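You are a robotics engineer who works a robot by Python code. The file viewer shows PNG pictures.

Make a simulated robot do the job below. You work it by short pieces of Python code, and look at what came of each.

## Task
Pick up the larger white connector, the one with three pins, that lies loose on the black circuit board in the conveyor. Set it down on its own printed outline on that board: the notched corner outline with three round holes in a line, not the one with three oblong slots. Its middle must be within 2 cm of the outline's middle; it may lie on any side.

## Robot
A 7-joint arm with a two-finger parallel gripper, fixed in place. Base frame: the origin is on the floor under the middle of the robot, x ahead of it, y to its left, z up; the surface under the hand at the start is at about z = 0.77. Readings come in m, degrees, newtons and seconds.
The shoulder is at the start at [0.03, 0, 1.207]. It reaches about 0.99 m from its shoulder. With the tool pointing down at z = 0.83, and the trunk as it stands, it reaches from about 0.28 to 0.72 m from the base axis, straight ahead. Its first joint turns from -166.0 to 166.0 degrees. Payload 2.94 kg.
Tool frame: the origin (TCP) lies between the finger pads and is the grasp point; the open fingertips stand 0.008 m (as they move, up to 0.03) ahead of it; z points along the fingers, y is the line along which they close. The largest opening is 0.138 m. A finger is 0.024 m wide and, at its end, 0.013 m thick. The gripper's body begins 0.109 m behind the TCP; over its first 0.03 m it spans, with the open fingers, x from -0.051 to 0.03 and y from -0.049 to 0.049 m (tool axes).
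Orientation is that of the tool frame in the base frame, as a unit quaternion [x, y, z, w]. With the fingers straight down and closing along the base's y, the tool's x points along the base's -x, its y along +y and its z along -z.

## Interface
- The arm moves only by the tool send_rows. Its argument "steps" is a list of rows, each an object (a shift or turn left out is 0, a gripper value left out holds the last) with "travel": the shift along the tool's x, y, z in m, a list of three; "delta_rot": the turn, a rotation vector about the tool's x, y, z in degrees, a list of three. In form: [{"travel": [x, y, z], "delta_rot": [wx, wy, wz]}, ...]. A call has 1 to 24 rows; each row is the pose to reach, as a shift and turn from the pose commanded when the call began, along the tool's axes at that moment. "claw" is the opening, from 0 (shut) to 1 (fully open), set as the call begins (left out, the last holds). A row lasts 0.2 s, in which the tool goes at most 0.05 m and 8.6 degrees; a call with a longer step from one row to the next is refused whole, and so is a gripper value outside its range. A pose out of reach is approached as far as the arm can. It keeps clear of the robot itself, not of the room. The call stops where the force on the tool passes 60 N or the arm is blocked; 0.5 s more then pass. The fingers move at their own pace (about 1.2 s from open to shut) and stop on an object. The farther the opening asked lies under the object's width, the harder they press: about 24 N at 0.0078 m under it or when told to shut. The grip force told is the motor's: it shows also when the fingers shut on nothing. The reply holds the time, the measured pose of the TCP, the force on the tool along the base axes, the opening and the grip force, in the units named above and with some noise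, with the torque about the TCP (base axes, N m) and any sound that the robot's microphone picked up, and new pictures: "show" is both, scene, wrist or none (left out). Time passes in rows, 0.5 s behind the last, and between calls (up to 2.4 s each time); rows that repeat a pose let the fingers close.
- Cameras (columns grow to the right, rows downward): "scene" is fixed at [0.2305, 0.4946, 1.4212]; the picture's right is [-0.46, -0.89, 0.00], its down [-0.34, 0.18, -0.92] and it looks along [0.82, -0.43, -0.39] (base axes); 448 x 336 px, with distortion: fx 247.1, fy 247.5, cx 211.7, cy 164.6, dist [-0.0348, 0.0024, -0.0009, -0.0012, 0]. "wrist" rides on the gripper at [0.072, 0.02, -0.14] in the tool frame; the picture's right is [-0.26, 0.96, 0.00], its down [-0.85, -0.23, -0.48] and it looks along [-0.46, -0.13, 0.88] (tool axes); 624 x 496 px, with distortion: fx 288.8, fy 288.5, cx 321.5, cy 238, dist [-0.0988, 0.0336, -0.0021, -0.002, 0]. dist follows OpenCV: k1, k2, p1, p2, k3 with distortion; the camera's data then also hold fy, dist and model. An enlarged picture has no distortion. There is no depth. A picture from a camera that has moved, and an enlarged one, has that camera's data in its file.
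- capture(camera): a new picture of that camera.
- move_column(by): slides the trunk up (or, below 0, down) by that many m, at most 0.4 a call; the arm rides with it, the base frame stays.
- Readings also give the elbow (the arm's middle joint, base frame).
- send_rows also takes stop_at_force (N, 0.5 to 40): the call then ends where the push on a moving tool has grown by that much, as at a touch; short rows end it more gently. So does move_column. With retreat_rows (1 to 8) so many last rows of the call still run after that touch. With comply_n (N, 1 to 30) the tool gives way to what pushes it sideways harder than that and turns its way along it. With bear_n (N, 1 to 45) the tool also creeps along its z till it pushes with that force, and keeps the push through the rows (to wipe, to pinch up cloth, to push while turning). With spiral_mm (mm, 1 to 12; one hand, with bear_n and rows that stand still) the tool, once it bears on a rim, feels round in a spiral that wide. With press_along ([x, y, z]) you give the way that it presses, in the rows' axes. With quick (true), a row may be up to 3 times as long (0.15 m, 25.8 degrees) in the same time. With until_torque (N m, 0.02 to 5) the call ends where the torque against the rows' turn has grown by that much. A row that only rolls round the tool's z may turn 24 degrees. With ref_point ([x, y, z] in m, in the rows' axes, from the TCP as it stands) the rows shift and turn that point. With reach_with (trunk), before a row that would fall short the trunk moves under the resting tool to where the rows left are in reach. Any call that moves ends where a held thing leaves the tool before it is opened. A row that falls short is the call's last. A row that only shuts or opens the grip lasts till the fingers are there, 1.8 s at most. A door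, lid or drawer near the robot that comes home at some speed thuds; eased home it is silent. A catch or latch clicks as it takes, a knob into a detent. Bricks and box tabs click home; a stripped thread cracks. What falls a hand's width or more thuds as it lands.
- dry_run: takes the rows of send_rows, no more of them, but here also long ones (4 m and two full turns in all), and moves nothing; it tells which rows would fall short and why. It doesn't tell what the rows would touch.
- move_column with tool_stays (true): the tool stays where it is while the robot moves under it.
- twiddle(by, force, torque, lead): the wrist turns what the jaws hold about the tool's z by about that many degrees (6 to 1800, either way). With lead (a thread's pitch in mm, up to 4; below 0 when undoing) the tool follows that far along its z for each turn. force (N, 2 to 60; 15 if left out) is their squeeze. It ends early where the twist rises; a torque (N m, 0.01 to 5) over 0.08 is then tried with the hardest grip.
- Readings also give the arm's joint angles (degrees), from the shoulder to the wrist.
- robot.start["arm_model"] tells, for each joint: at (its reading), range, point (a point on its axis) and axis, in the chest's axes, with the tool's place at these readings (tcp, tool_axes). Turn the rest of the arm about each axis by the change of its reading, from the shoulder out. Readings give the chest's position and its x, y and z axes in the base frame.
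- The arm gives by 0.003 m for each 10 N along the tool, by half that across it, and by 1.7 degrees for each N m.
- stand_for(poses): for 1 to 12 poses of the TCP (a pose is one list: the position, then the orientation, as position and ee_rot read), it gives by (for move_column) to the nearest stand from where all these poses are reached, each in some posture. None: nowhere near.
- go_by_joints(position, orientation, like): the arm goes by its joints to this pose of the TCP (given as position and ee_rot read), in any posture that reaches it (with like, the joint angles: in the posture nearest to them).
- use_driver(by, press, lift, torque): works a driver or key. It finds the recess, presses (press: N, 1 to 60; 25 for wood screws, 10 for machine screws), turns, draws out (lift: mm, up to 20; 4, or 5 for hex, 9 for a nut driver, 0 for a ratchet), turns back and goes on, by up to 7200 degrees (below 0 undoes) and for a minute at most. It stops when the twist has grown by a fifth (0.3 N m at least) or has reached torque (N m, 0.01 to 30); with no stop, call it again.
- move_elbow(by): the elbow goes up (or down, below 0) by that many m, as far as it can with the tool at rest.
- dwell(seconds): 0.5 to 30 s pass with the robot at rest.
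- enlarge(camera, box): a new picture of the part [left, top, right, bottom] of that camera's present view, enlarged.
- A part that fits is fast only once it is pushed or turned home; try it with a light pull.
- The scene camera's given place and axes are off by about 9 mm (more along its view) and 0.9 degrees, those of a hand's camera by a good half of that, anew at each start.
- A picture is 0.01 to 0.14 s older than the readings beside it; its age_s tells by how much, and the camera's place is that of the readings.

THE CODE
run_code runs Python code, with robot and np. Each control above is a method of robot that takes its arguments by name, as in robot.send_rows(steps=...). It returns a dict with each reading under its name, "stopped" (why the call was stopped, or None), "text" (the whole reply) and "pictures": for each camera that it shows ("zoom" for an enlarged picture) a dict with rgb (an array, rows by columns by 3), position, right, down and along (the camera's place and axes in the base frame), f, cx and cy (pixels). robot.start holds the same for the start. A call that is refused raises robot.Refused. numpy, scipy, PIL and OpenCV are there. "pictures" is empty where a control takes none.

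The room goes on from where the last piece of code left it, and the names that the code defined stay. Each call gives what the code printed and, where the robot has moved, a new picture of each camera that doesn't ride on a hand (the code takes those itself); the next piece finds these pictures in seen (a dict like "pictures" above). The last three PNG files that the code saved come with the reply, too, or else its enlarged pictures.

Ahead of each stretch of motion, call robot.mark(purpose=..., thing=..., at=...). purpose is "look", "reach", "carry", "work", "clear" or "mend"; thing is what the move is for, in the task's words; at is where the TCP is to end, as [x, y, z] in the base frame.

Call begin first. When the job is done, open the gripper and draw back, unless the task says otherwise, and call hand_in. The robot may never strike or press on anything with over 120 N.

Request:
begin()

```text
The code runs in /workdir/runs/start0.
clock: 0.0
position: [0.5175, -0.0855, 1.1451]
ee_rot: [0.0, 1.0, 0.0, 0.0]
ft_force: [-0.2, -0.4, -1.0]
wrist_torque: [-0.02, -0.03, 0.01]
grip_width: 0.138
grasp_force: 0.0
joint angles: [11.2, 20.9, 1.7, 93.4, -0.7, 65.6, -9.4]
elbow: [0.1866, -0.0308, 1.5325]
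trunk travel left (down, up): [-0.427, 0.027]
chest position: [-0.0005, -0.0003, 1.2065]
chest axes: [[1.0, -0.0002, 0.0], [0.0002, 1.0, 0.0], [0.0, 0.0, 1.0]]
at 0 s; pictures: scene
```

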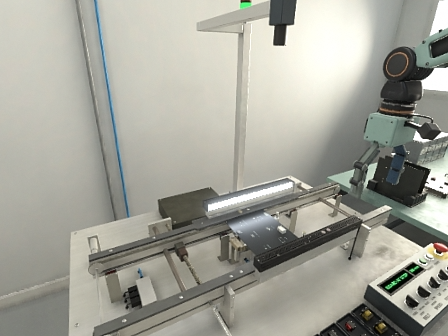

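```python
from PIL import Image
import json
def save(p,name):
    Image.fromarray(np.asarray(p['rgb']).astype(np.uint8)).save(name)
def info(p):
    return {k:v for k,v in p.items() if k!='rgb'}
r=robot.capture(camera='wrist'); w0=r['pictures']['wrist']; save(w0,'w0.png'); print(info(w0))
r=robot.enlarge(camera='scene',box=[215,190,315,265]); z0=r['pictures']['zoom']; save(z0,'z0.png'); print(info(z0), z0['rgb'].shape)
print(robot.start.keys()); print(robot.start['arm_model'])
```

```text
{'position': array([ 0.4434, -0.0657,  1.2869]), 'right': array([ 0.2628,  0.9648, -0.0013]), 'down': array([ 0.8492, -0.2306,  0.475 ]), 'along': array([ 0.458 , -0.1259, -0.8801]), 'f': 288.8, 'cx': 321.5, 'cy': 238.0, 'fy': 288.5, 'dist': array([-0.0988,  0.0336, -0.0021, -0.002 ,  0.    ]), 'model': 'radial', 'age_s': 0.027}
{'position': array([0.2305, 0.4946, 1.4212]), 'right': array([-0.4622, -0.8868,  0.    ]), 'down': array([-0.3436,  0.1791, -0.9219]), 'along': array([ 0.8175, -0.4261, -0.3875]), 'f': 1077.8, 'cx': -12.0, 'cy': -110.7, 'age_s': 0.034} (333, 448, 3)
dict_keys(['stopped', 'text', 'clock', 'position', 'ee_rot', 'ft_force', 'wrist_torque', 'grip_width', 'grasp_force', 'joint angles', 'elbow', 'trunk travel left (down, up)', 'chest position', 'chest axes', 'pictures', 'arm_model'])
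{'at': [11.24, 20.94, 1.66, 93.43, -0.66, 65.64, -9.39], 'range': [[-164.0, 164.0], [-84.0, 118.0], [-147.0, 147.0], [2.0, 147.0], [-164.0, 164.0], [-115.0, 115.0], [-172.0, 172.0]], 'point': [[0.03, 0.0, -0.14], [0.03, 0.0, 0.0], [0.0679, -0.0075, 0.1009], [0.1877, -0.0303, 0.324], [0.3022, -0.0497, 0.309], [0.5161, -0.0852, 0.2108], [0.5161, -0.0852, 0.1408]], 'axis': [[0.0, 0.0, -1.0], [0.1948, 0.9808, 0.0], [0.3505, -0.0696, 0.934], [0.1682, 0.9857, 0.0104], [0.8987, -0.149, -0.4124], [0.1635, 0.9865, -0.0002], [0.0, -0.0002, -1.0]], 'slides': [False, False, False, False, False, False, False], 'tcp': [0.5161, -0.0852, -0.0612], 'tool_axes': [[-1.0, 0.0004, 0.0], [0.0004, 1.0, -0.0002], [0.0, -0.0002, -1.0]]}
at 0 s; pictures: w0.png, z0.png
```

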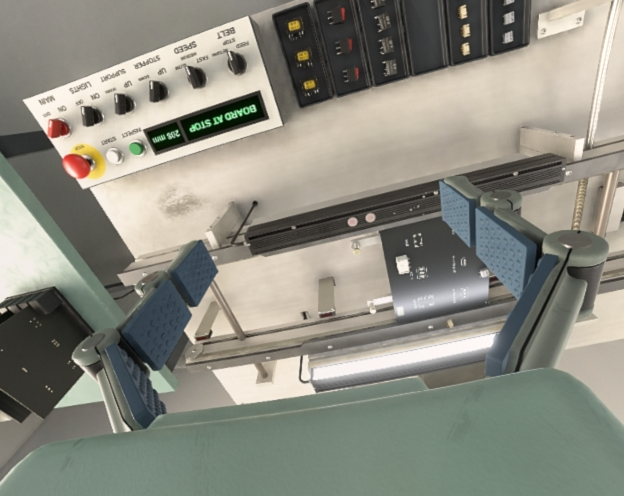

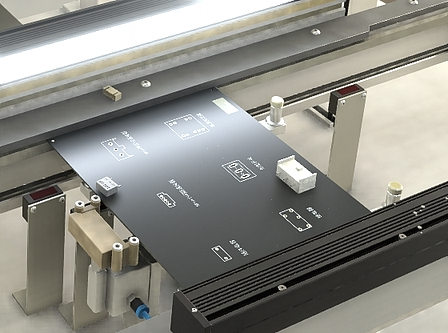

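```python
r=robot.enlarge(camera='wrist',box=[375,215,505,320]); z1=r['pictures']['zoom']; print(info(z1), z1['rgb'].shape)
def saveup(p,name,k=2):
    im=Image.fromarray(np.asarray(p['rgb']).astype(np.uint8)); im.resize((im.width*k,im.height*k),Image.BICUBIC).save(name)
saveup(z1,'z1.png')
r=robot.enlarge(camera='scene',box=[228,208,272,241]); z2=r['pictures']['zoom']; saveup(z2,'z2.png'); print(info(z2), z2['rgb'].shape)
r=robot.enlarge(camera='scene',box=[255,215,299,248]); z3=r['pictures']['zoom']; saveup(z3,'z3.png'); print(info(z3), z3['rgb'].shape)
```

```text
{'position': array([ 0.4434, -0.0657,  1.2869]), 'right': array([ 0.2628,  0.9648, -0.0013]), 'down': array([ 0.8492, -0.2306,  0.475 ]), 'along': array([ 0.458 , -0.1259, -0.8801]), 'f': 1295.5, 'cx': -241.5, 'cy': 107.4, 'age_s': 0.027} (497, 624, 3)
{'position': array([0.2305, 0.4946, 1.4212]), 'right': array([-0.4622, -0.8868,  0.    ]), 'down': array([-0.3436,  0.1791, -0.9219]), 'along': array([ 0.8175, -0.4261, -0.3875]), 'f': 2461.4, 'cx': -160.2, 'cy': -432.7, 'age_s': 0.034} (333, 448, 3)
{'position': array([0.2305, 0.4946, 1.4212]), 'right': array([-0.4622, -0.8868,  0.    ]), 'down': array([-0.3436,  0.1791, -0.9219]), 'along': array([ 0.8175, -0.4261, -0.3875]), 'f': 2441.6, 'cx': -426.5, 'cy': -498.8, 'age_s': 0.034} (333, 448, 3)
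at 0 s; pictures: z1.png, z2.png, z3.png
```

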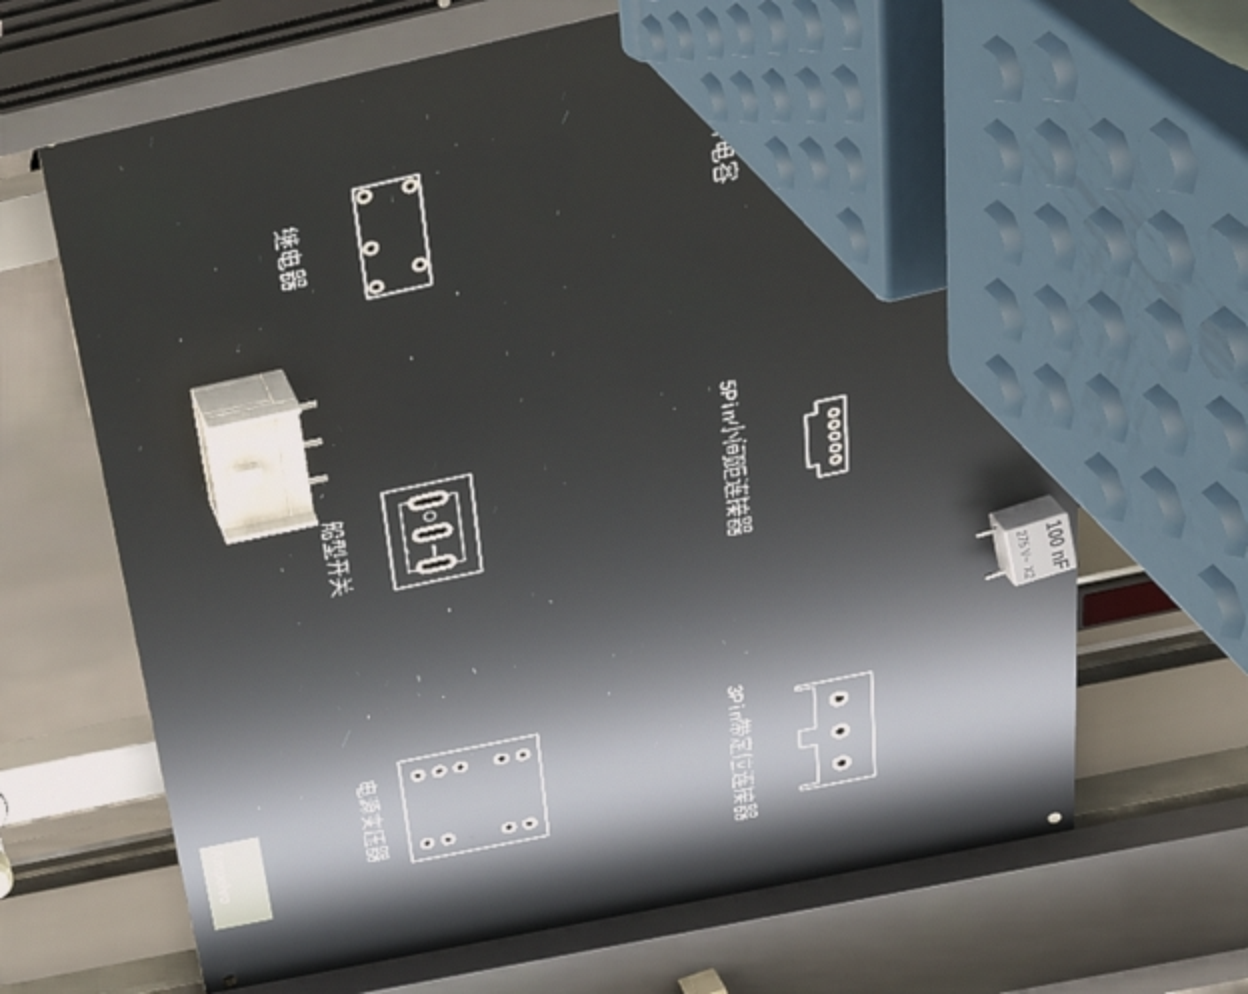

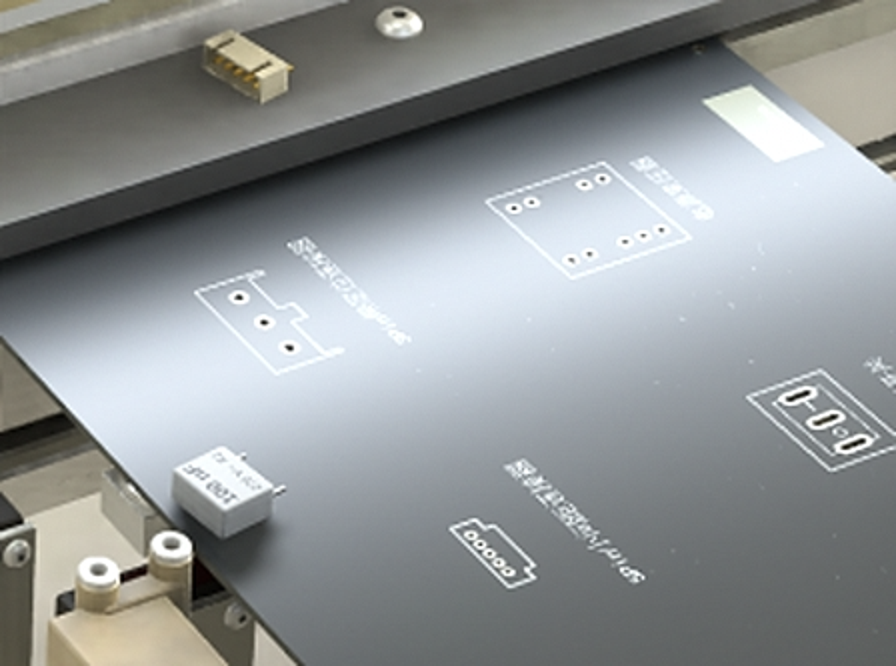

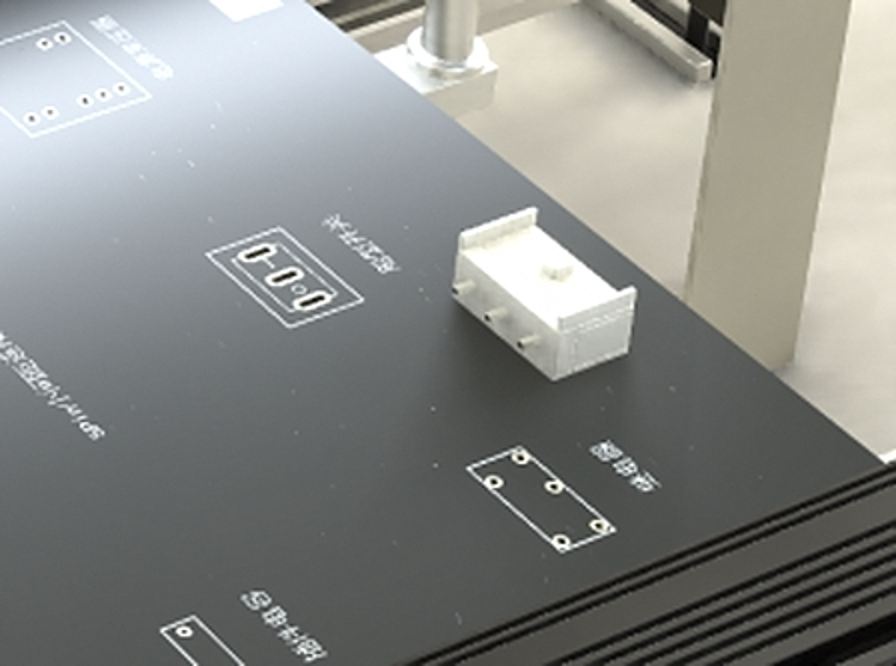

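```python
def ray(p,u,v,k=2):
    u=(u+0.5)/k-0.5; v=(v+0.5)/k-0.5
    d=np.array(p['along'])+np.array(p['right'])*(u-p['cx'])/p['f']+np.array(p['down'])*(v-p['cy'])/p['f']
    return np.array(p['position']),d/np.linalg.norm(d)
def tri(*rs):
    A=np.zeros((3,3));b=np.zeros(3)
    for o,d in rs:
        M=np.eye(3)-np.outer(d,d);A+=M;b+=M@o
    x=np.linalg.solve(A,b)
    return x,[np.linalg.norm(np.cross(x-o,d)) for o,d in rs]
def onz(r,z):
    o,d=r; return o+d*(z-o[2])/d[2]
np.set_printoptions(precision=4,suppress=True)
F={'h1':((839,698),z2,(289,348)),'h2':((840,731),z2,(264,322)),'h3':((841,763),z2,(239,297)),
's1':((428,500),z3,(315,300)),'s3':((436,565),z3,(257,253)),
'r1':((364,196),z3,(599,525)),'r2':((410,186),z3,(562,541)),'r5':((376,287),z3,(519,457)),
't1':((418,776),z2,(661,230)),'t2':((523,754),z2,(571,260)),'t3':((427,843),z2,(603,179)),'t4':((530,823),z2,(514,208)),
'pin1':((316,404),z3,(521,343)),'pin2':((321,442),z3,(488,317)),'pin3':((327,479),z3,(455,291)),
'c_near_back_top':((191,390),z3,(634,288)),'c_near_pin_top':((282,370),z3,(559,320)),'c_far_back_top':((227,544),z3,(534,208)),'c_far_pin_top':((317,524),z3,(460,233))}
for n,(a,p,b) in F.items():
    print(n,*tri(ray(z1,*a),ray(p,*b)))
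```

```text
h1 [0.7943 0.0861 0.9122] [np.float64(0.0028708778935358226), np.float64(0.0028708778935357844)]
h2 [0.802  0.086  0.9124] [np.float64(0.002851626560053355), np.float64(0.0028516265600534185)]
h3 [0.8097 0.0859 0.9125] [np.float64(0.0028218136746974813), np.float64(0.0028218136746978634)]
s1 [0.7301 0.0183 0.9127] [np.float64(0.0032474931292818515), np.float64(0.0032474931292817183)]
s3 [0.7447 0.0183 0.9124] [np.float64(0.003226448628535053), np.float64(0.0032264486285348767)]
r1 [0.6679 0.0145 0.9113] [np.float64(0.0034147836292877463), np.float64(0.003414783629287711)]
r2 [0.668  0.0219 0.9111] [np.float64(0.0034992977215294405), np.float64(0.0034992977215296327)]
r5 [0.6856 0.0145 0.9114] [np.float64(0.0033197940141711326), np.float64(0.0033197940141712085)]
t1 [0.7914 0.0102 0.9132] [np.float64(0.0030817543345820794), np.float64(0.003081754334581959)]
t2 [0.7916 0.0294 0.913 ] [np.float64(0.0029411621265354798), np.float64(0.0029411621265355323)]
t3 [0.8079 0.0101 0.9136] [np.float64(0.0029872965234680714), np.float64(0.002987296523468107)]
t4 [0.8083 0.0292 0.9133] [np.float64(0.002951465841310551), np.float64(0.0029514658413103733)]
pin1 [0.7013 0.0009 0.9179] [np.float64(0.003467970521983486), np.float64(0.0034679705219833254)]
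pin2 [0.7092 0.0008 0.9177] [np.float64(0.0035567810127707052), np.float64(0.0035567810127707946)]
pin3 [0.7169 0.0009 0.9177] [np.float64(0.0035997104265015943), np.float64(0.003599710426501427)]
c_near_back_top [ 0.6942 -0.0187  0.9227] [np.float64(0.00019431175455332752), np.float64(0.00019431175455331503)]
c_near_pin_top [ 0.6949 -0.0035  0.9215] [np.float64(4.840670831886644e-05), np.float64(4.840670831900239e-05)]
c_far_back_top [ 0.7204 -0.0183  0.9251] [np.float64(0.003419976865600178), np.float64(0.0034199768656002585)]
c_far_pin_top [ 0.7208 -0.003   0.9248] [np.float64(0.0031551796099829406), np.float64(0.0031551796099827563)]
at 0 s; pictures: none, as the robot has not moved
```

```python
from scipy.spatial.transform import Rotation as Rot, Slerp
R0=Rot.from_quat([0,1,0,0])
def ori(lean,phi):
    return Rot.from_euler('z',phi,degrees=True)*Rot.from_euler('y',-lean,degrees=True)*R0
for lean in (0,10,14,17,20,24):
    out=[]
    for P,phi in (([0.708,-0.011,0.917],90),([0.708,-0.011,0.917],-90),([0.802,0.085,0.917],0),([0.802,0.085,0.96],0)):
        R=ori(lean,phi); p=np.array(P)-R.apply([0,0,0.025])
        s=robot.stand_for(poses=[list(p)+list(R.as_quat())])
        out.append(s.get('by',s['text']))
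    print(lean,out)
r=robot.enlarge(camera='scene',box=[190,160,400,300]); z4=r['pictures']['zoom']; saveup(z4,'z4.png',3)
r=robot.enlarge(camera='scene',box=[320,90,448,210]); z5=r['pictures']['zoom']; saveup(z5,'z5.png',3)
r=robot.enlarge(camera='wrist',box=[200,150,520,410]); z6=r['pictures']['zoom']; saveup(z6,'z6.png',2)
```

```text
0 [None, None, None, None]
10 [None, None, None, None]
14 [None, None, None, None]
17 [None, None, None, None]
20 [None, None, 0.0, 0.0]
24 [None, None, 0.0, 0.0]
at 0 s; pictures: scene, z4.png, z5.png, z6.png
```

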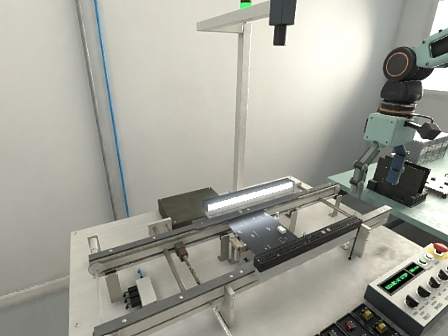

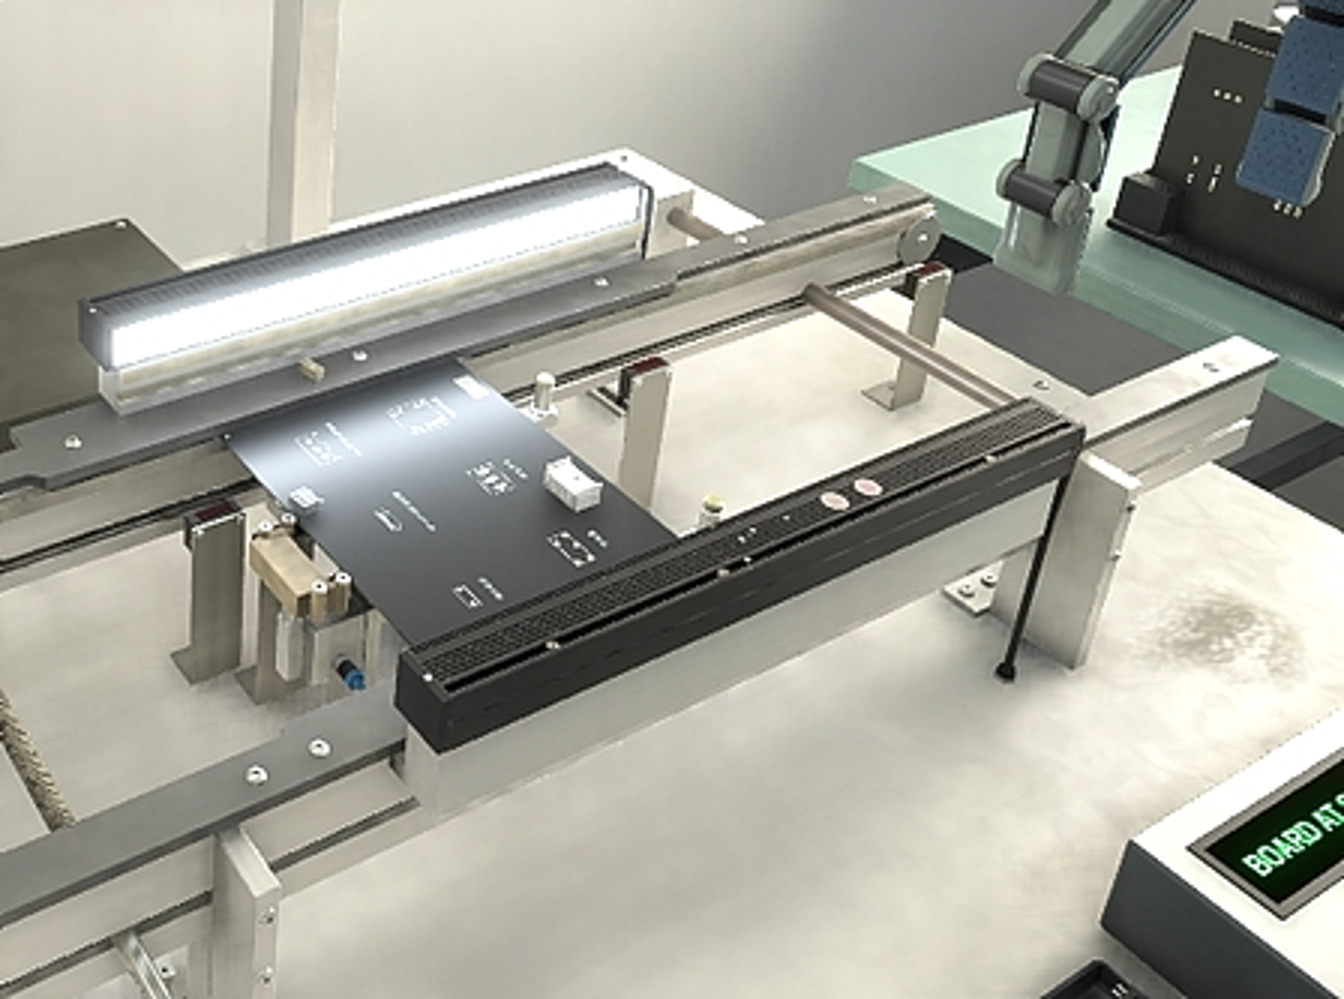

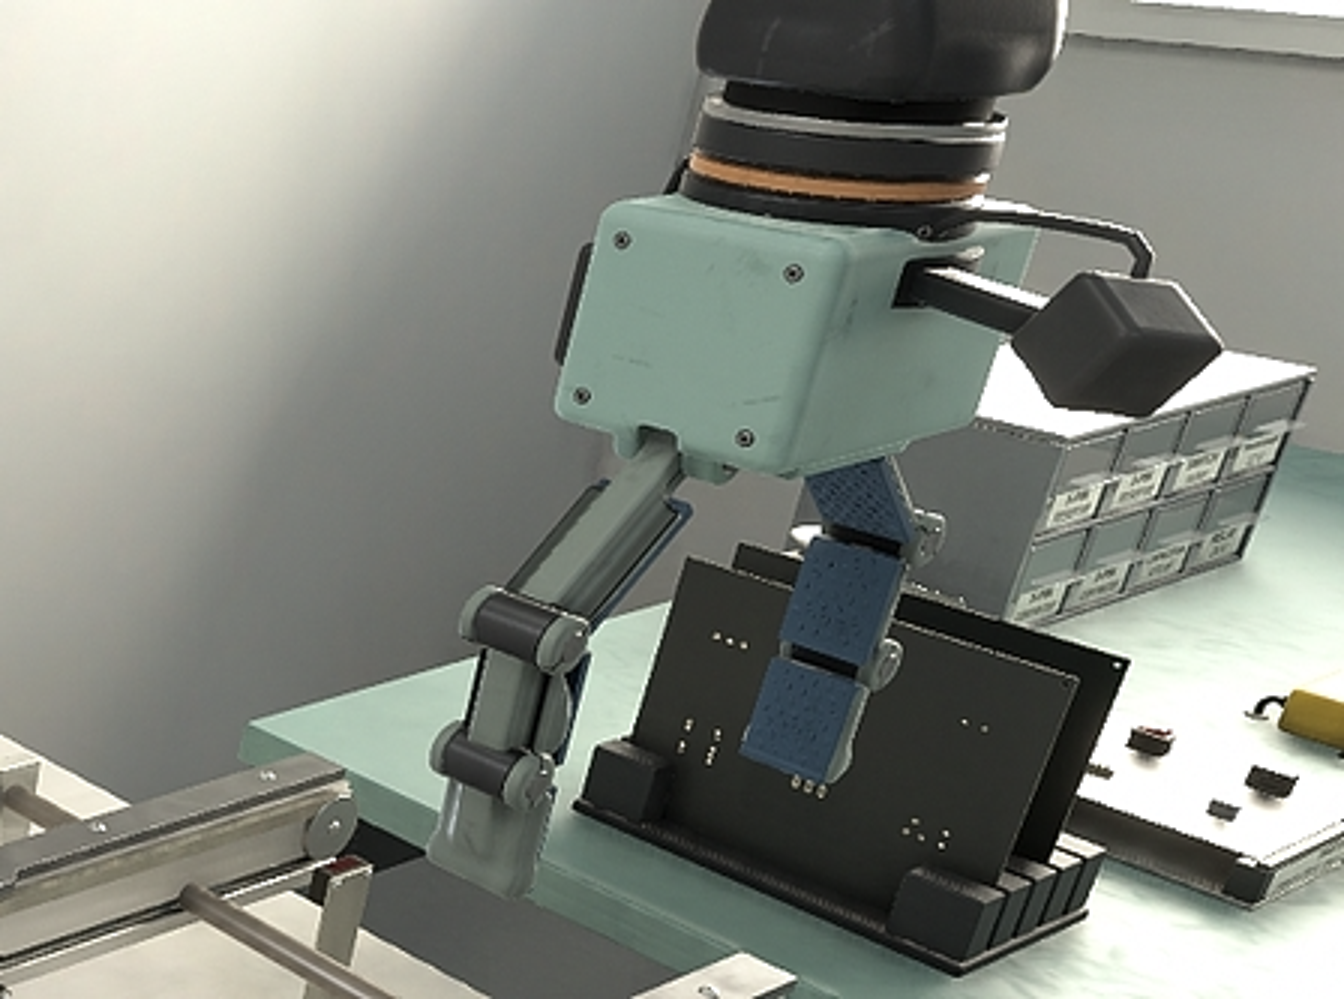

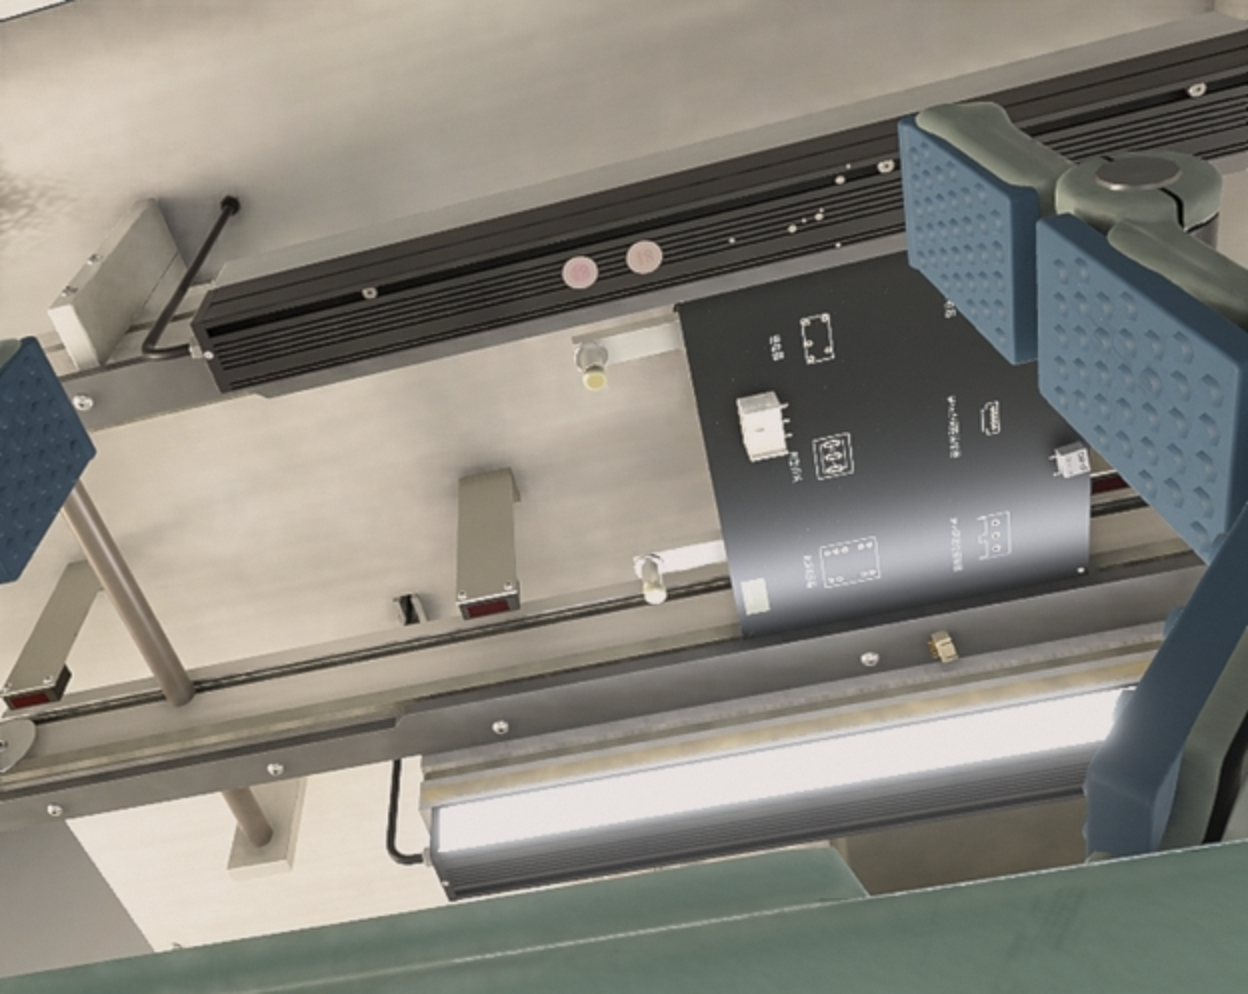

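```python
G={'st1':((580,272),(868,487)),'st2':((644,257),(833,501)),'bolt':((369,292),(991,459)),'nearlamp_corner':((224,391),(1030,398)),
'railscrew':((869,659),(360,356)),'railscrew2':((500,727),(602,282)),'farlamp_corner':((452,897),(617,163)),'pinA':((595,380),(714,498)),'pinB':((655,596),(545,376))}
for n,(a,b) in G.items(): print(n,*tri(ray(z6,*a),ray(z4,*b,k=3)))
cur_p=np.array(robot.start['position']); cur_R=R0
def rowto(p,R,p0=None,Rc=None):
    p0=cur_p if p0 is None else p0; Rc=cur_R if Rc is None else Rc
    return {'travel':[float(v) for v in Rc.inv().apply(np.array(p)-p0)],'delta_rot':[float(v) for v in (Rc.inv()*R).as_rotvec(degrees=True)]}
for lean,phi,P in ((0,0,[0.708,-0.011,0.917]),(0,90,[0.708,-0.011,0.917]),(20,90,[0.708,-0.011,0.917]),(20,-90,[0.708,-0.011,0.917]),(17,0,[0.802,0.085,0.917]),(14,0,[0.802,0.085,0.917]),(20,0,[0.802,0.085,0.917])):
    R=ori(lean,phi); p=np.array(P)-R.apply([0,0,0.025])
    print(lean,phi,p,robot.dry_run(steps=[rowto(p,R)])['text'])
    print('   ',robot.stand_for(poses=[list(p)+list(R.as_quat())])['text'])
```

```text
st1 [ 0.5891 -0.0697  0.9775] [np.float64(0.003481348665644041), np.float64(0.0034813486656441305)]
st2 [ 0.5901 -0.0482  0.9765] [np.float64(0.0032104578857376923), np.float64(0.00321045788573757)]
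bolt [ 0.5774 -0.1393  0.9772] [np.float64(0.004102262639151849), np.float64(0.004102262639151861)]
nearlamp_corner [ 0.5993 -0.1993  0.9794] [np.float64(0.004480385321765384), np.float64(0.00448038532176528)]
railscrew [0.8548 0.0208 0.9222] [np.float64(0.0025590431966104566), np.float64(0.0025590431966105815)]
railscrew2 [ 0.8484 -0.1614  0.9267] [np.float64(0.0027437677893674857), np.float64(0.0027437677893674315)]
farlamp_corner [ 0.8789 -0.1934  0.9907] [np.float64(0.002623627777196938), np.float64(0.0026236277771969773)]
pinA [ 0.6725 -0.0748  0.9113] [np.float64(0.0030116196742726873), np.float64(0.0030116196742726044)]
pinB [ 0.7977 -0.0717  0.9129] [np.float64(0.002124222706801016), np.float64(0.002124222706800763)]
0 0 [ 0.708 -0.011  0.942] every row is in reach
    by: None
0 90 [ 0.708 -0.011  0.942] every row is in reach
    by: None
20 90 [ 0.708  -0.0196  0.9405] every row is in reach
    by: None
20 -90 [ 0.708  -0.0024  0.9405] every row is in reach
    by: None
17 0 [0.7947 0.085  0.9409] every row is in reach
    by: None
14 0 [0.796  0.085  0.9413] every row is in reach
    by: None
20 0 [0.7934 0.085  0.9405] every row is in reach
    by: 0.0
at 0 s; pictures: scene
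```

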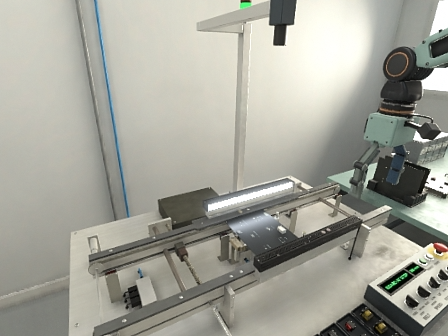

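```python
for lean in (6,9,11,13,15,18):
  for P in ([0.802,0.085,0.917],[0.812,0.085,0.917],[0.802,0.085,0.97]):
    R=ori(lean,0); p=np.array(P)-R.apply([0,0,0.025])
    print(lean,P,robot.dry_run(steps=[rowto(p,R)])['text'][:200])
for phi in (90,-90):
  for P in ([0.718,-0.011,0.917],[0.728,-0.011,0.917],[0.738,-0.011,0.917],[0.708,-0.011,1.0]):
    R=ori(17,phi); p=np.array(P)-R.apply([0,0,0.025])
    print(phi,P,robot.dry_run(steps=[rowto(p,R)])['text'][:200])
r=robot.enlarge(camera='scene',box=[180,0,448,200]); z7=r['pictures']['zoom']; saveup(z7,'z7.png',3)
r=robot.enlarge(camera='wrist',box=[20,10,290,200]); z8=r['pictures']['zoom']; saveup(z8,'z8.png',2)
```

```text
6 [0.802, 0.085, 0.917] would fall short: row 1 (row 1: the arm is stretched; short by 0.045 m and 1.0 degrees; no clear posture reaches the last pose from here; it does with the tool turned by [21.0, -21.0, 2.0] degrees abo
6 [0.812, 0.085, 0.917] would fall short: row 1 (row 1: the arm is stretched; short by 0.059 m and 1.0 degrees; no clear posture reaches the last pose from here; it does with the tool turned by [21.0, -21.0, 2.0] degrees abo
6 [0.802, 0.085, 0.97] would fall short: row 1 (row 1: the arm is stretched; short by 0.046 m and 1.0 degrees; no clear posture reaches the last pose from here; it does with the tool turned by [21.0, -21.0, 2.0] degrees abo
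9 [0.802, 0.085, 0.917] would fall short: row 1 (row 1: the arm is stretched; short by 0.023 m and 1.0 degrees; no clear posture reaches the last pose from here; it does with the tool turned by [0.0, -15.0, 0.0] degrees abou
9 [0.812, 0.085, 0.917] would fall short: row 1 (row 1: the arm is stretched; short by 0.037 m and 1.0 degrees; no clear posture reaches the last pose from here; it does with the tool turned by [21.0, -21.0, 3.0] degrees abo
9 [0.802, 0.085, 0.97] would fall short: row 1 (row 1: the arm is stretched; short by 0.026 m and 1.0 degrees; no clear posture reaches the last pose from here; it does with the tool turned by [0.0, -15.0, 0.0] degrees abou
11 [0.802, 0.085, 0.917] would fall short: row 1 (row 1: the arm is stretched; short by 0.008 m and 0.0 degrees; no clear posture reaches the last pose from here; it does with the tool turned by [0.0, -15.0, 0.0] degrees abou
11 [0.812, 0.085, 0.917] would fall short: row 1 (row 1: the arm is stretched; short by 0.023 m and 1.0 degrees; no clear posture reaches the last pose from here; it does with the tool turned by [0.0, -15.0, 0.0] degrees abou
11 [0.802, 0.085, 0.97] would fall short: row 1 (row 1: the arm is stretched; short by 0.011 m and 0.0 degrees; no clear posture reaches the last pose from here; it does with the tool turned by [0.0, -15.0, 0.0] degrees abou
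13 [0.802, 0.085, 0.917] every row is in reach
13 [0.812, 0.085, 0.917] would fall short: row 1 (row 1: the arm is stretched; short by 0.008 m and 0.0 degrees; no clear posture reaches the last pose from here; it does with the tool turned by [0.0, -15.0, 0.0] degrees abou
13 [0.802, 0.085, 0.97] every row is in reach
15 [0.802, 0.085, 0.917] every row is in reach
15 [0.812, 0.085, 0.917] every row is in reach
15 [0.802, 0.085, 0.97] every row is in reach
18 [0.802, 0.085, 0.917] every row is in reach
18 [0.812, 0.085, 0.917] every row is in reach
18 [0.802, 0.085, 0.97] every row is in reach
90 [0.718, -0.011, 0.917] every row is in reach
90 [0.728, -0.011, 0.917] every row is in reach
90 [0.738, -0.011, 0.917] every row is in reach
90 [0.708, -0.011, 1.0] every row is in reach
-90 [0.718, -0.011, 0.917] every row is in reach
-90 [0.728, -0.011, 0.917] every row is in reach
-90 [0.738, -0.011, 0.917] every row is in reach
-90 [0.708, -0.011, 1.0] every row is in reach
at 0 s; pictures: scene, z7.png, z8.png
```

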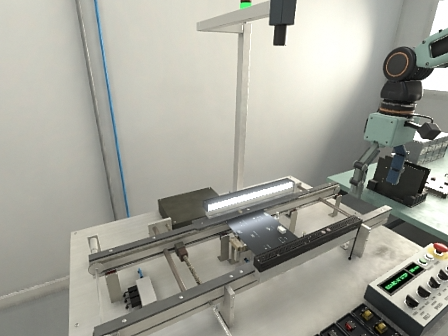

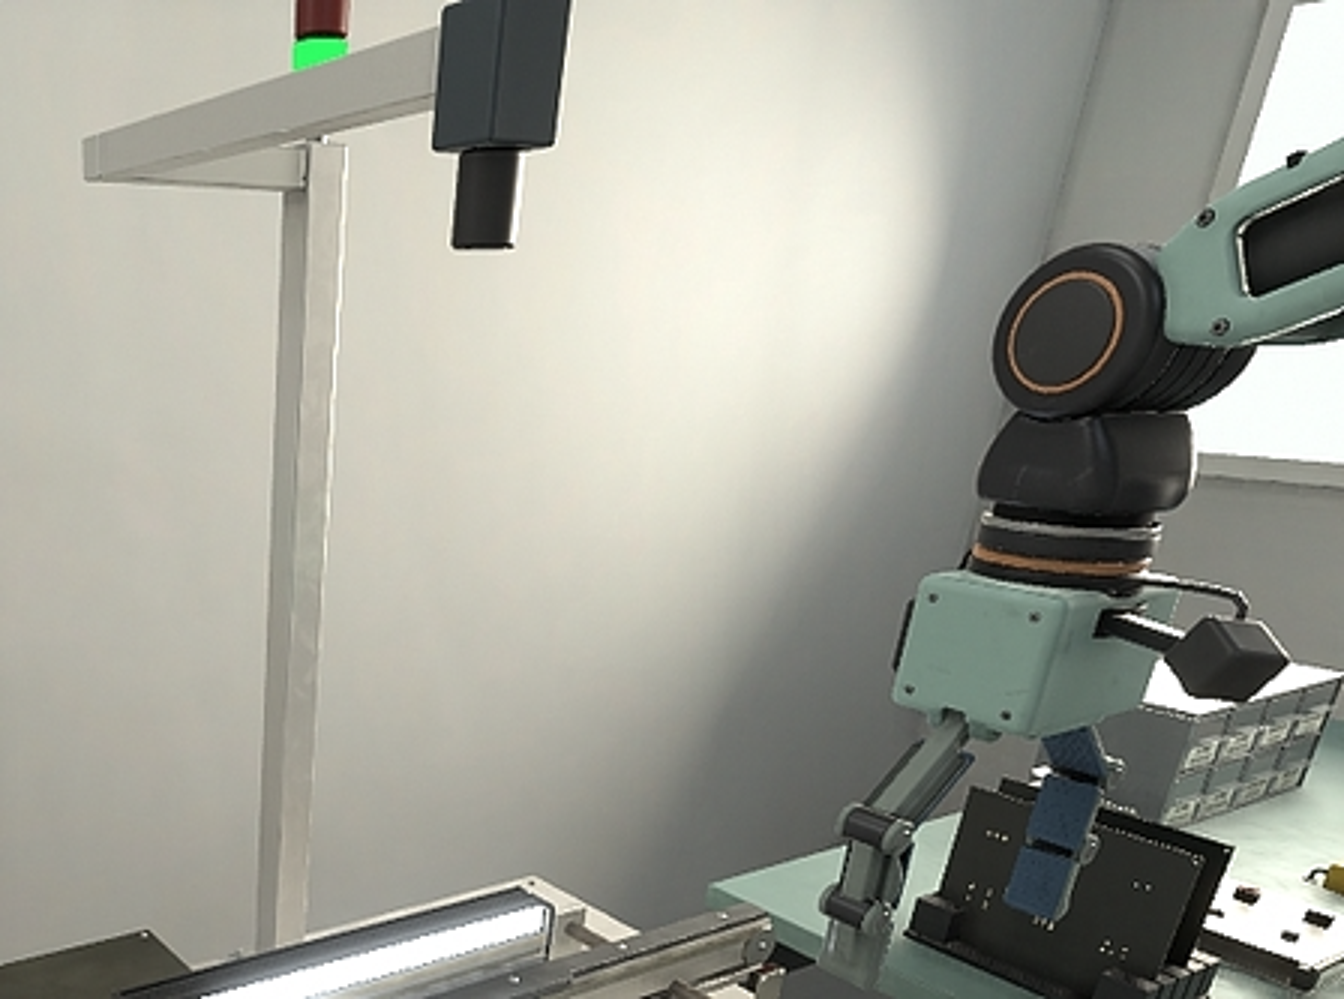

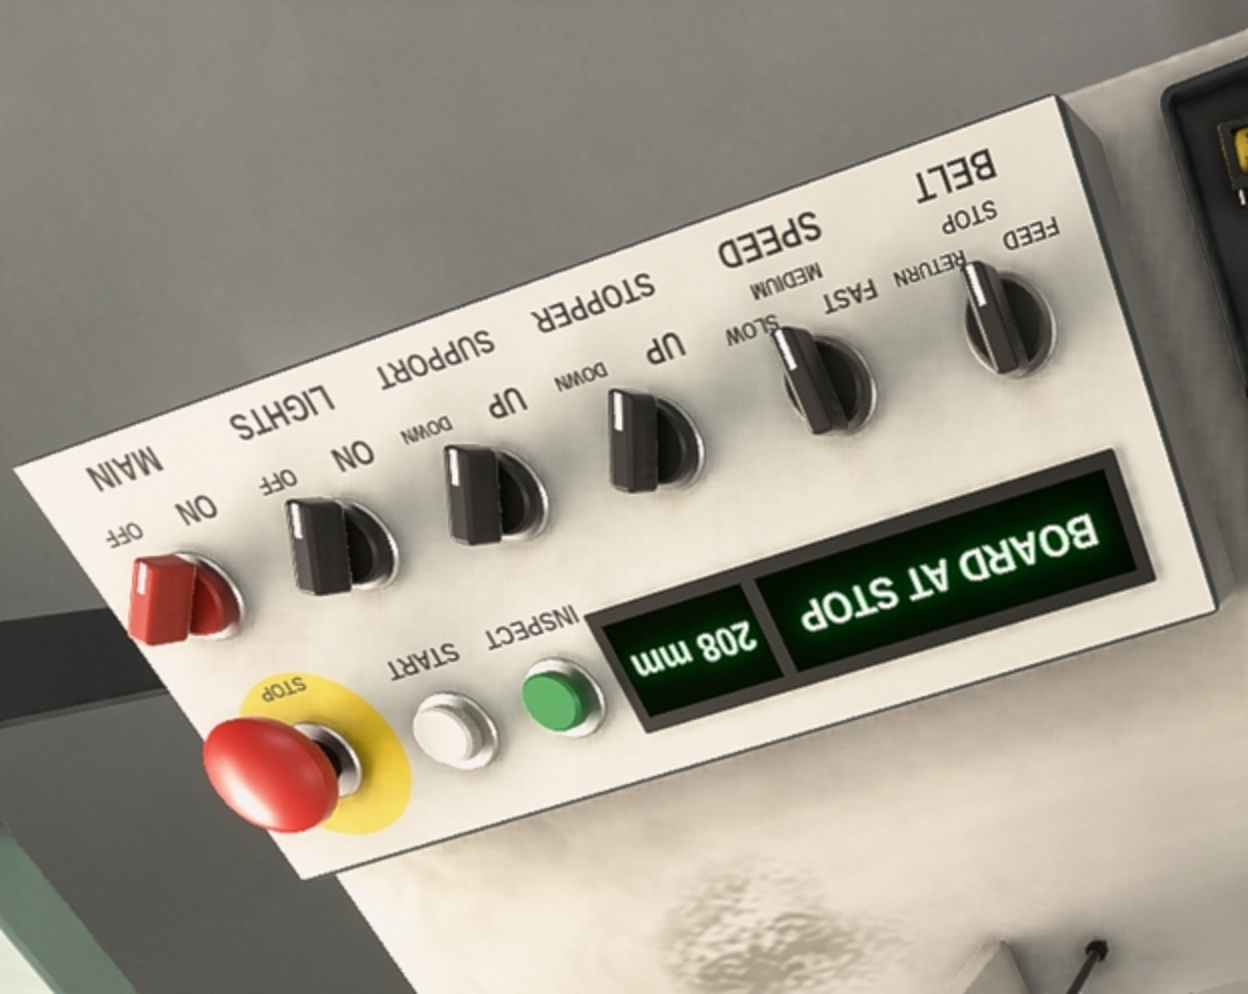

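```python
fL0=robot.enlarge(camera='wrist',box=[150,225,254,308])['pictures']['zoom']
fR0=robot.enlarge(camera='wrist',box=[410,165,514,248])['pictures']['zoom']
saveup(fL0,'fL0.png');saveup(fR0,'fR0.png')
LEAN=17
Rg=ori(LEAN,90)
pre=np.array([0.708,-0.011,0.917])-Rg.apply([0,0,0.080])
def smooth(t): return t*t*(3-2*t)
def bez(P,s):
    P=[np.array(p,float) for p in P]
    while len(P)>1: P=[a*(1-s)+b*s for a,b in zip(P[:-1],P[1:])]
    return P[0]
def check(rows):
    T=np.array([[0,0,0]]+[r['travel'] for r in rows]); Rs=[Rot.identity()]+[Rot.from_rotvec(r['delta_rot'],degrees=True) for r in rows]
    return np.linalg.norm(np.diff(T,axis=0),axis=1).max(), max(np.degrees((a.inv()*b).magnitude()) for a,b in zip(Rs[:-1],Rs[1:]))
N=19
rows=[]
for i in range(1,N+1):
    s=smooth(i/N)
    rw=rowto(bez([cur_p,pre-Rg.apply([0,0,0.08]),pre],s),ori(LEAN*s,90*s)); rw['claw']=0.05/0.138
    rows.append(rw)
print(check(rows)); d=robot.dry_run(steps=rows)['text']; print(d)
if d.startswith('every'):
    robot.mark(purpose='reach',thing='the larger white connector with three pins',at=[float(v) for v in pre])
    r=robot.send_rows(steps=rows,show='wrist'); print(r['text']); cur_p=pre.copy(); cur_R=Rg; m1=r
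    w1=robot.capture(camera='wrist')['pictures']['wrist']; saveup(w1,'w1.png'); print(info(w1))
```

```text
(np.float64(0.022743081884859916), np.float64(7.224070698353651))
Traceback (most recent call last):
  File "code7", line 22, in <module>
    print(check(rows)); d=robot.dry_run(steps=rows)['text']; print(d)
                          ~~~~~~~~~~~~~^^^^^^^^^^^^
Refused: a row must be an object with the names that the interface gives
at 0 s; pictures: fL0.png, fR0.png
```

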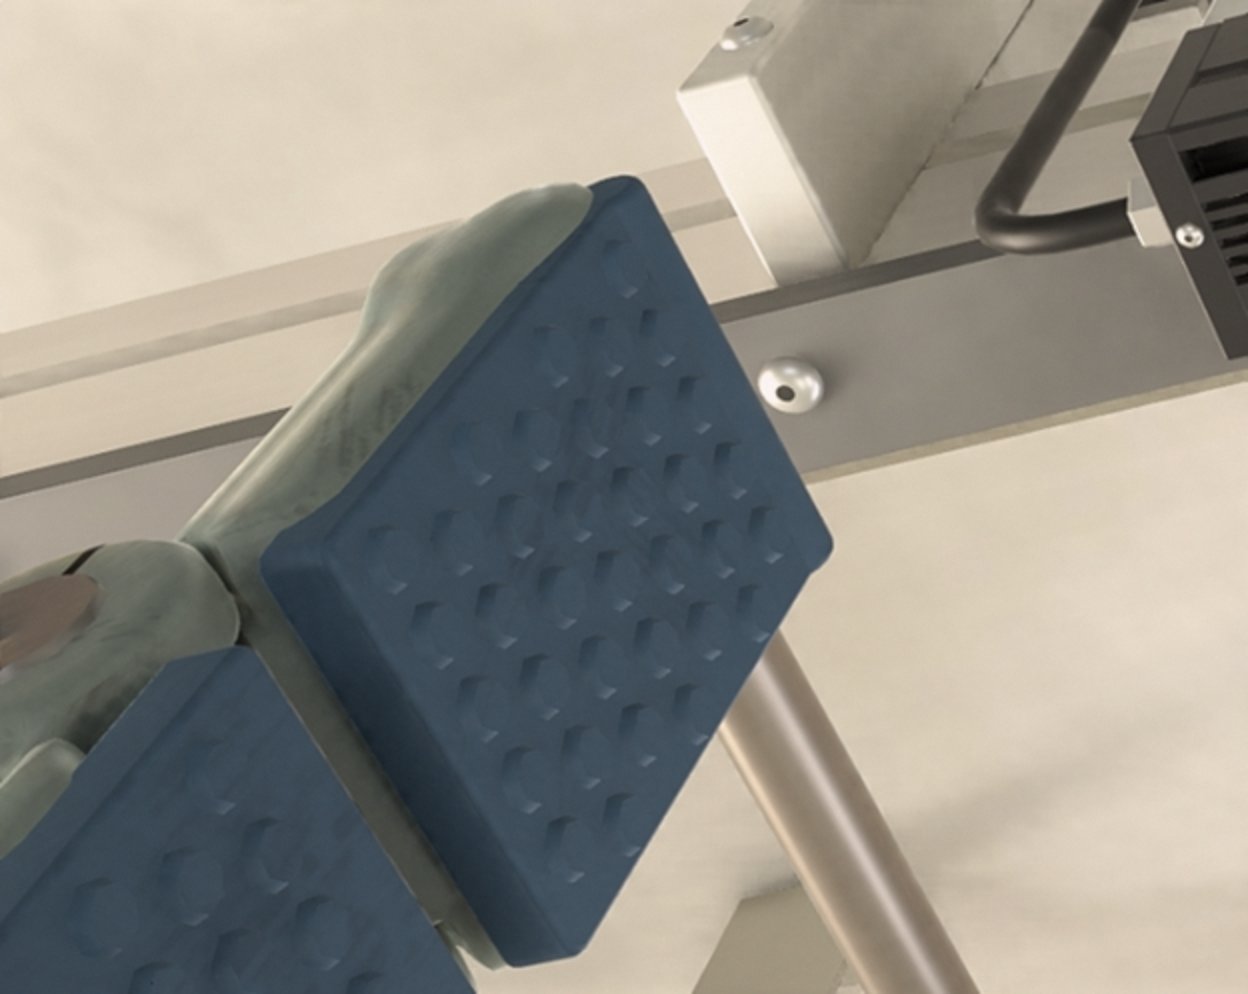

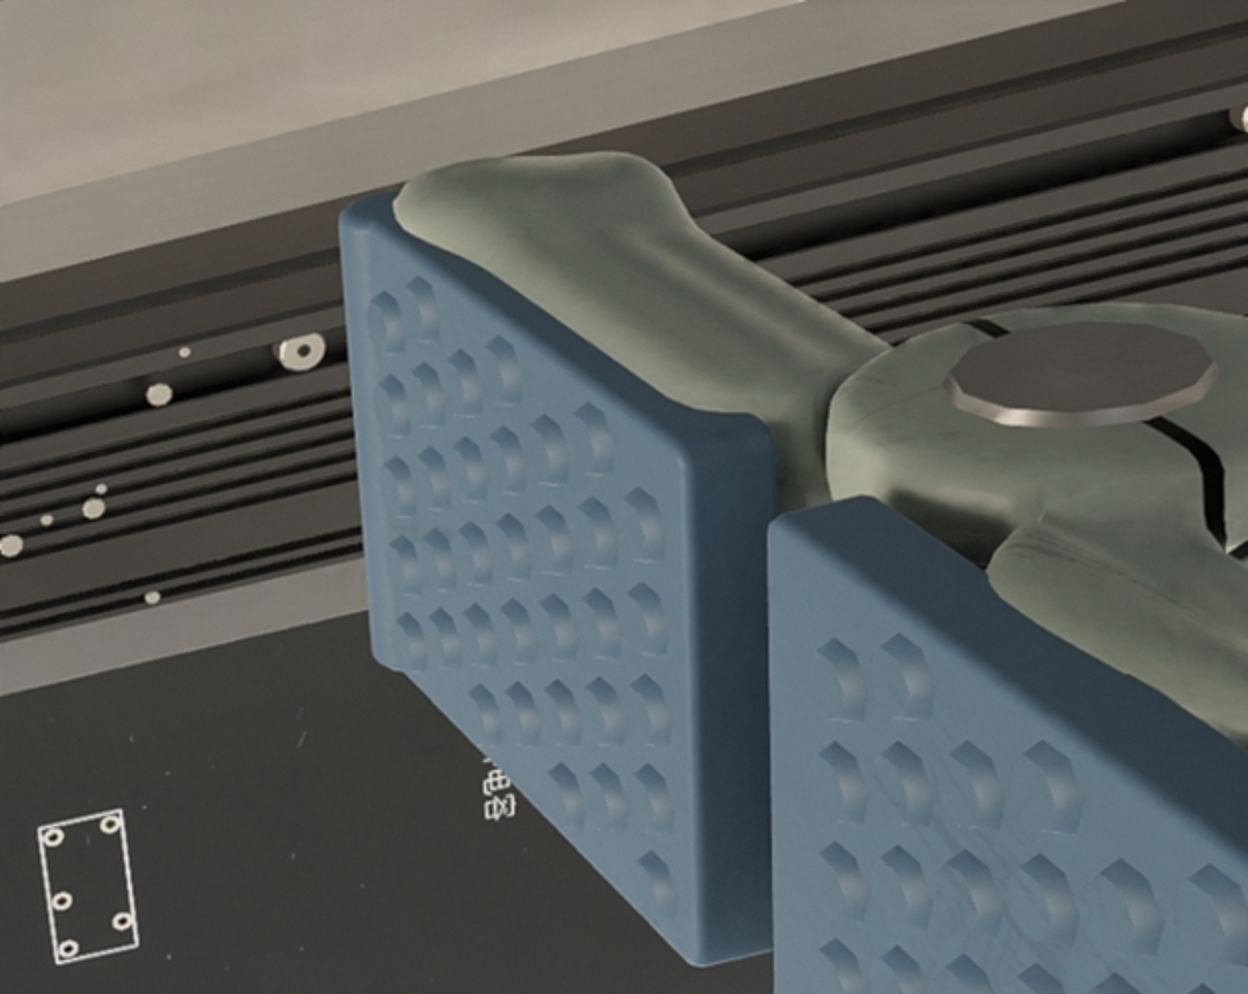

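```python
for rw in rows: rw.pop('claw',None)
d=robot.dry_run(steps=rows)['text']; print(d)
if d.startswith('every'):
    robot.mark(purpose='reach',thing='the larger white connector with three pins',at=[float(v) for v in pre])
    r=robot.send_rows(steps=rows,claw=0.046/0.138); print(r['text']); cur_p=pre.copy(); cur_R=Rg; m1=r
    c1=robot.capture(camera='wrist'); w1=c1['pictures']['wrist']; saveup(w1,'w1.png'); print(info(w1)); print(c1['text']); print(pre,Rg.as_quat())
```

```text
every row is in reach
clock: 4.2
position: [0.7067, -0.0347, 0.9936]
ee_rot: [-0.699, 0.7, 0.103, 0.106]
ft_force: [0.1, -0.4, -0.1]
wrist_torque: [-0.02, -0.01, -0.02]
grip_width: 0.0456
grasp_force: 0.0
joint angles: [18.4, 66.8, 25.0, 42.8, -6.2, 74.7, -95.7]
elbow: [0.3581, -0.0976, 1.3185]
joints allow a turn about the tool's z of: [280.0, -80.0]
trunk travel left (down, up): [-0.427, 0.027]
chest position: [-0.0005, -0.0003, 1.2065]
chest axes: [[1.0, 0.0, 0.0], [0.0, 1.0, 0.0], [0.0, 0.0, 1.0]]
{'position': array([ 0.6862, -0.1457,  1.1057]), 'right': array([-0.9647,  0.2535,  0.0713]), 'down': array([0.2285, 0.6713, 0.7051]), 'along': array([ 0.1308,  0.6965, -0.7055]), 'f': 288.8, 'cx': 321.5, 'cy': 238.0, 'fy': 288.5, 'dist': array([-0.0988,  0.0336, -0.0021, -0.002 ,  0.    ]), 'model': 'radial', 'age_s': 0.029}
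taken
[ 0.708  -0.0344  0.9935] [-0.6993  0.6993  0.1045  0.1045]
at 4 s; pictures: scene, w1.png
```

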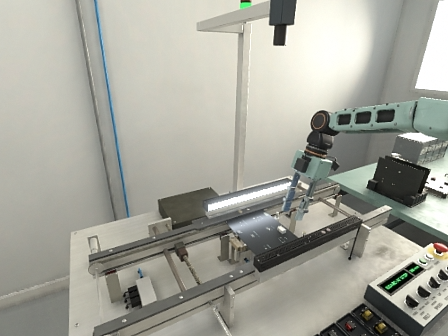

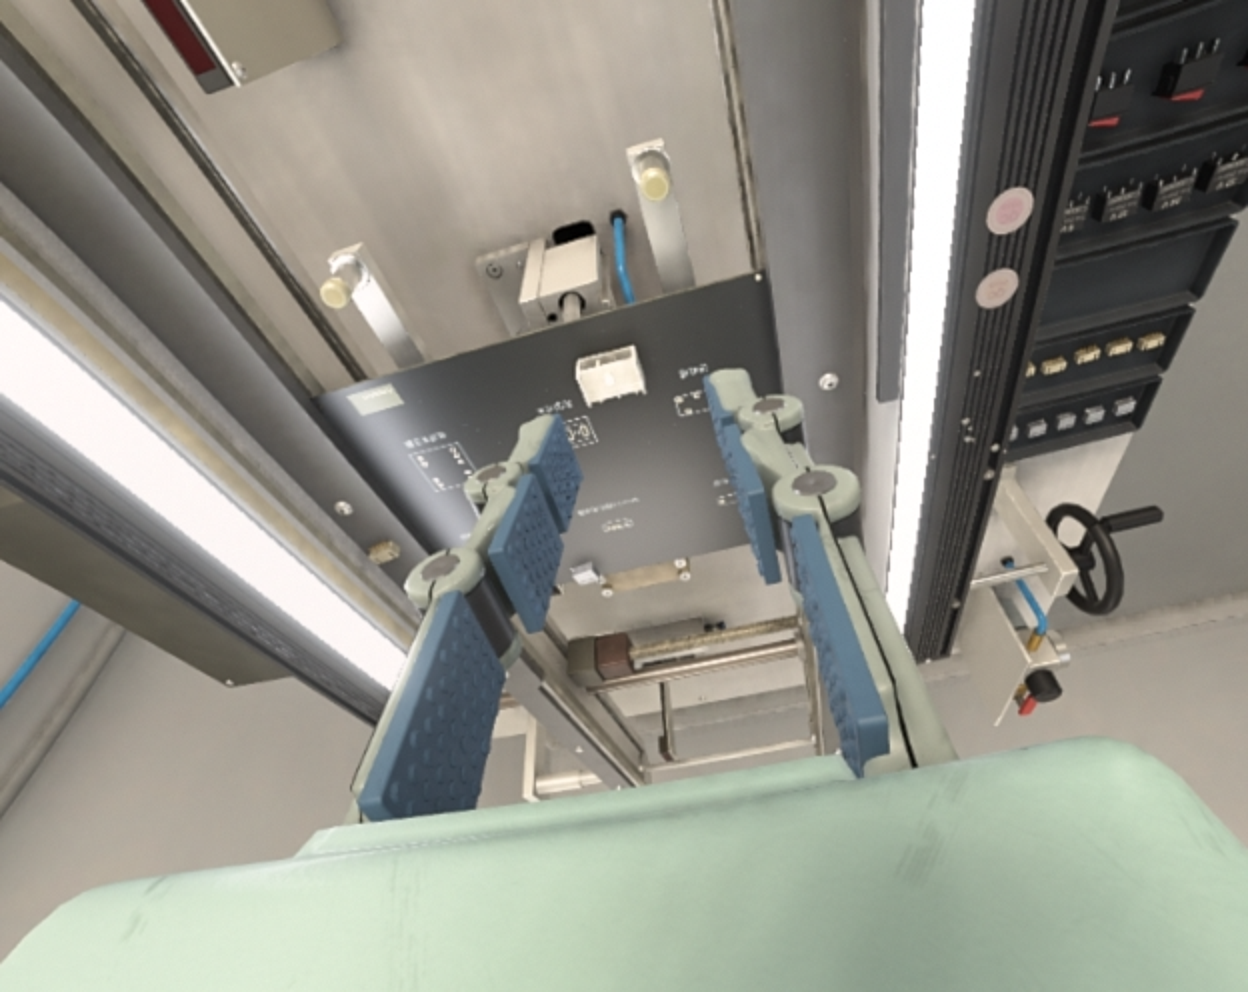

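```python
a1=robot.enlarge(camera='wrist',box=[265,165,375,252])['pictures']['zoom']; saveup(a1,'a1.png'); print(info(a1))
a2=robot.enlarge(camera='wrist',box=[150,110,400,309])['pictures']['zoom']; saveup(a2,'a2.png'); print(info(a2))
a3=robot.enlarge(camera='scene',box=[255,195,321,244])['pictures']['zoom']; saveup(a3,'a3.png',3); print(info(a3))
```

```text
{'position': array([ 0.6862, -0.1457,  1.1057]), 'right': array([-0.9647,  0.2535,  0.0713]), 'down': array([0.2285, 0.6713, 0.7051]), 'along': array([ 0.1308,  0.6965, -0.7055]), 'f': 1623.8, 'cx': 319.8, 'cy': 415.8, 'age_s': 0.029}
{'position': array([ 0.6862, -0.1457,  1.1057]), 'right': array([-0.9647,  0.2535,  0.0713]), 'down': array([0.2285, 0.6713, 0.7051]), 'along': array([ 0.1308,  0.6965, -0.7055]), 'f': 691.2, 'cx': 429.3, 'cy': 319.4, 'age_s': 0.029}
{'position': array([0.2305, 0.4946, 1.4212]), 'right': array([-0.4622, -0.8868,  0.    ]), 'down': array([-0.3436,  0.1791, -0.9219]), 'along': array([ 0.8175, -0.4261, -0.3875]), 'f': 1643.4, 'cx': -289.0, 'cy': -202.1, 'age_s': 0.036}
at 4 s; pictures: a1.png, a2.png, a3.png
```

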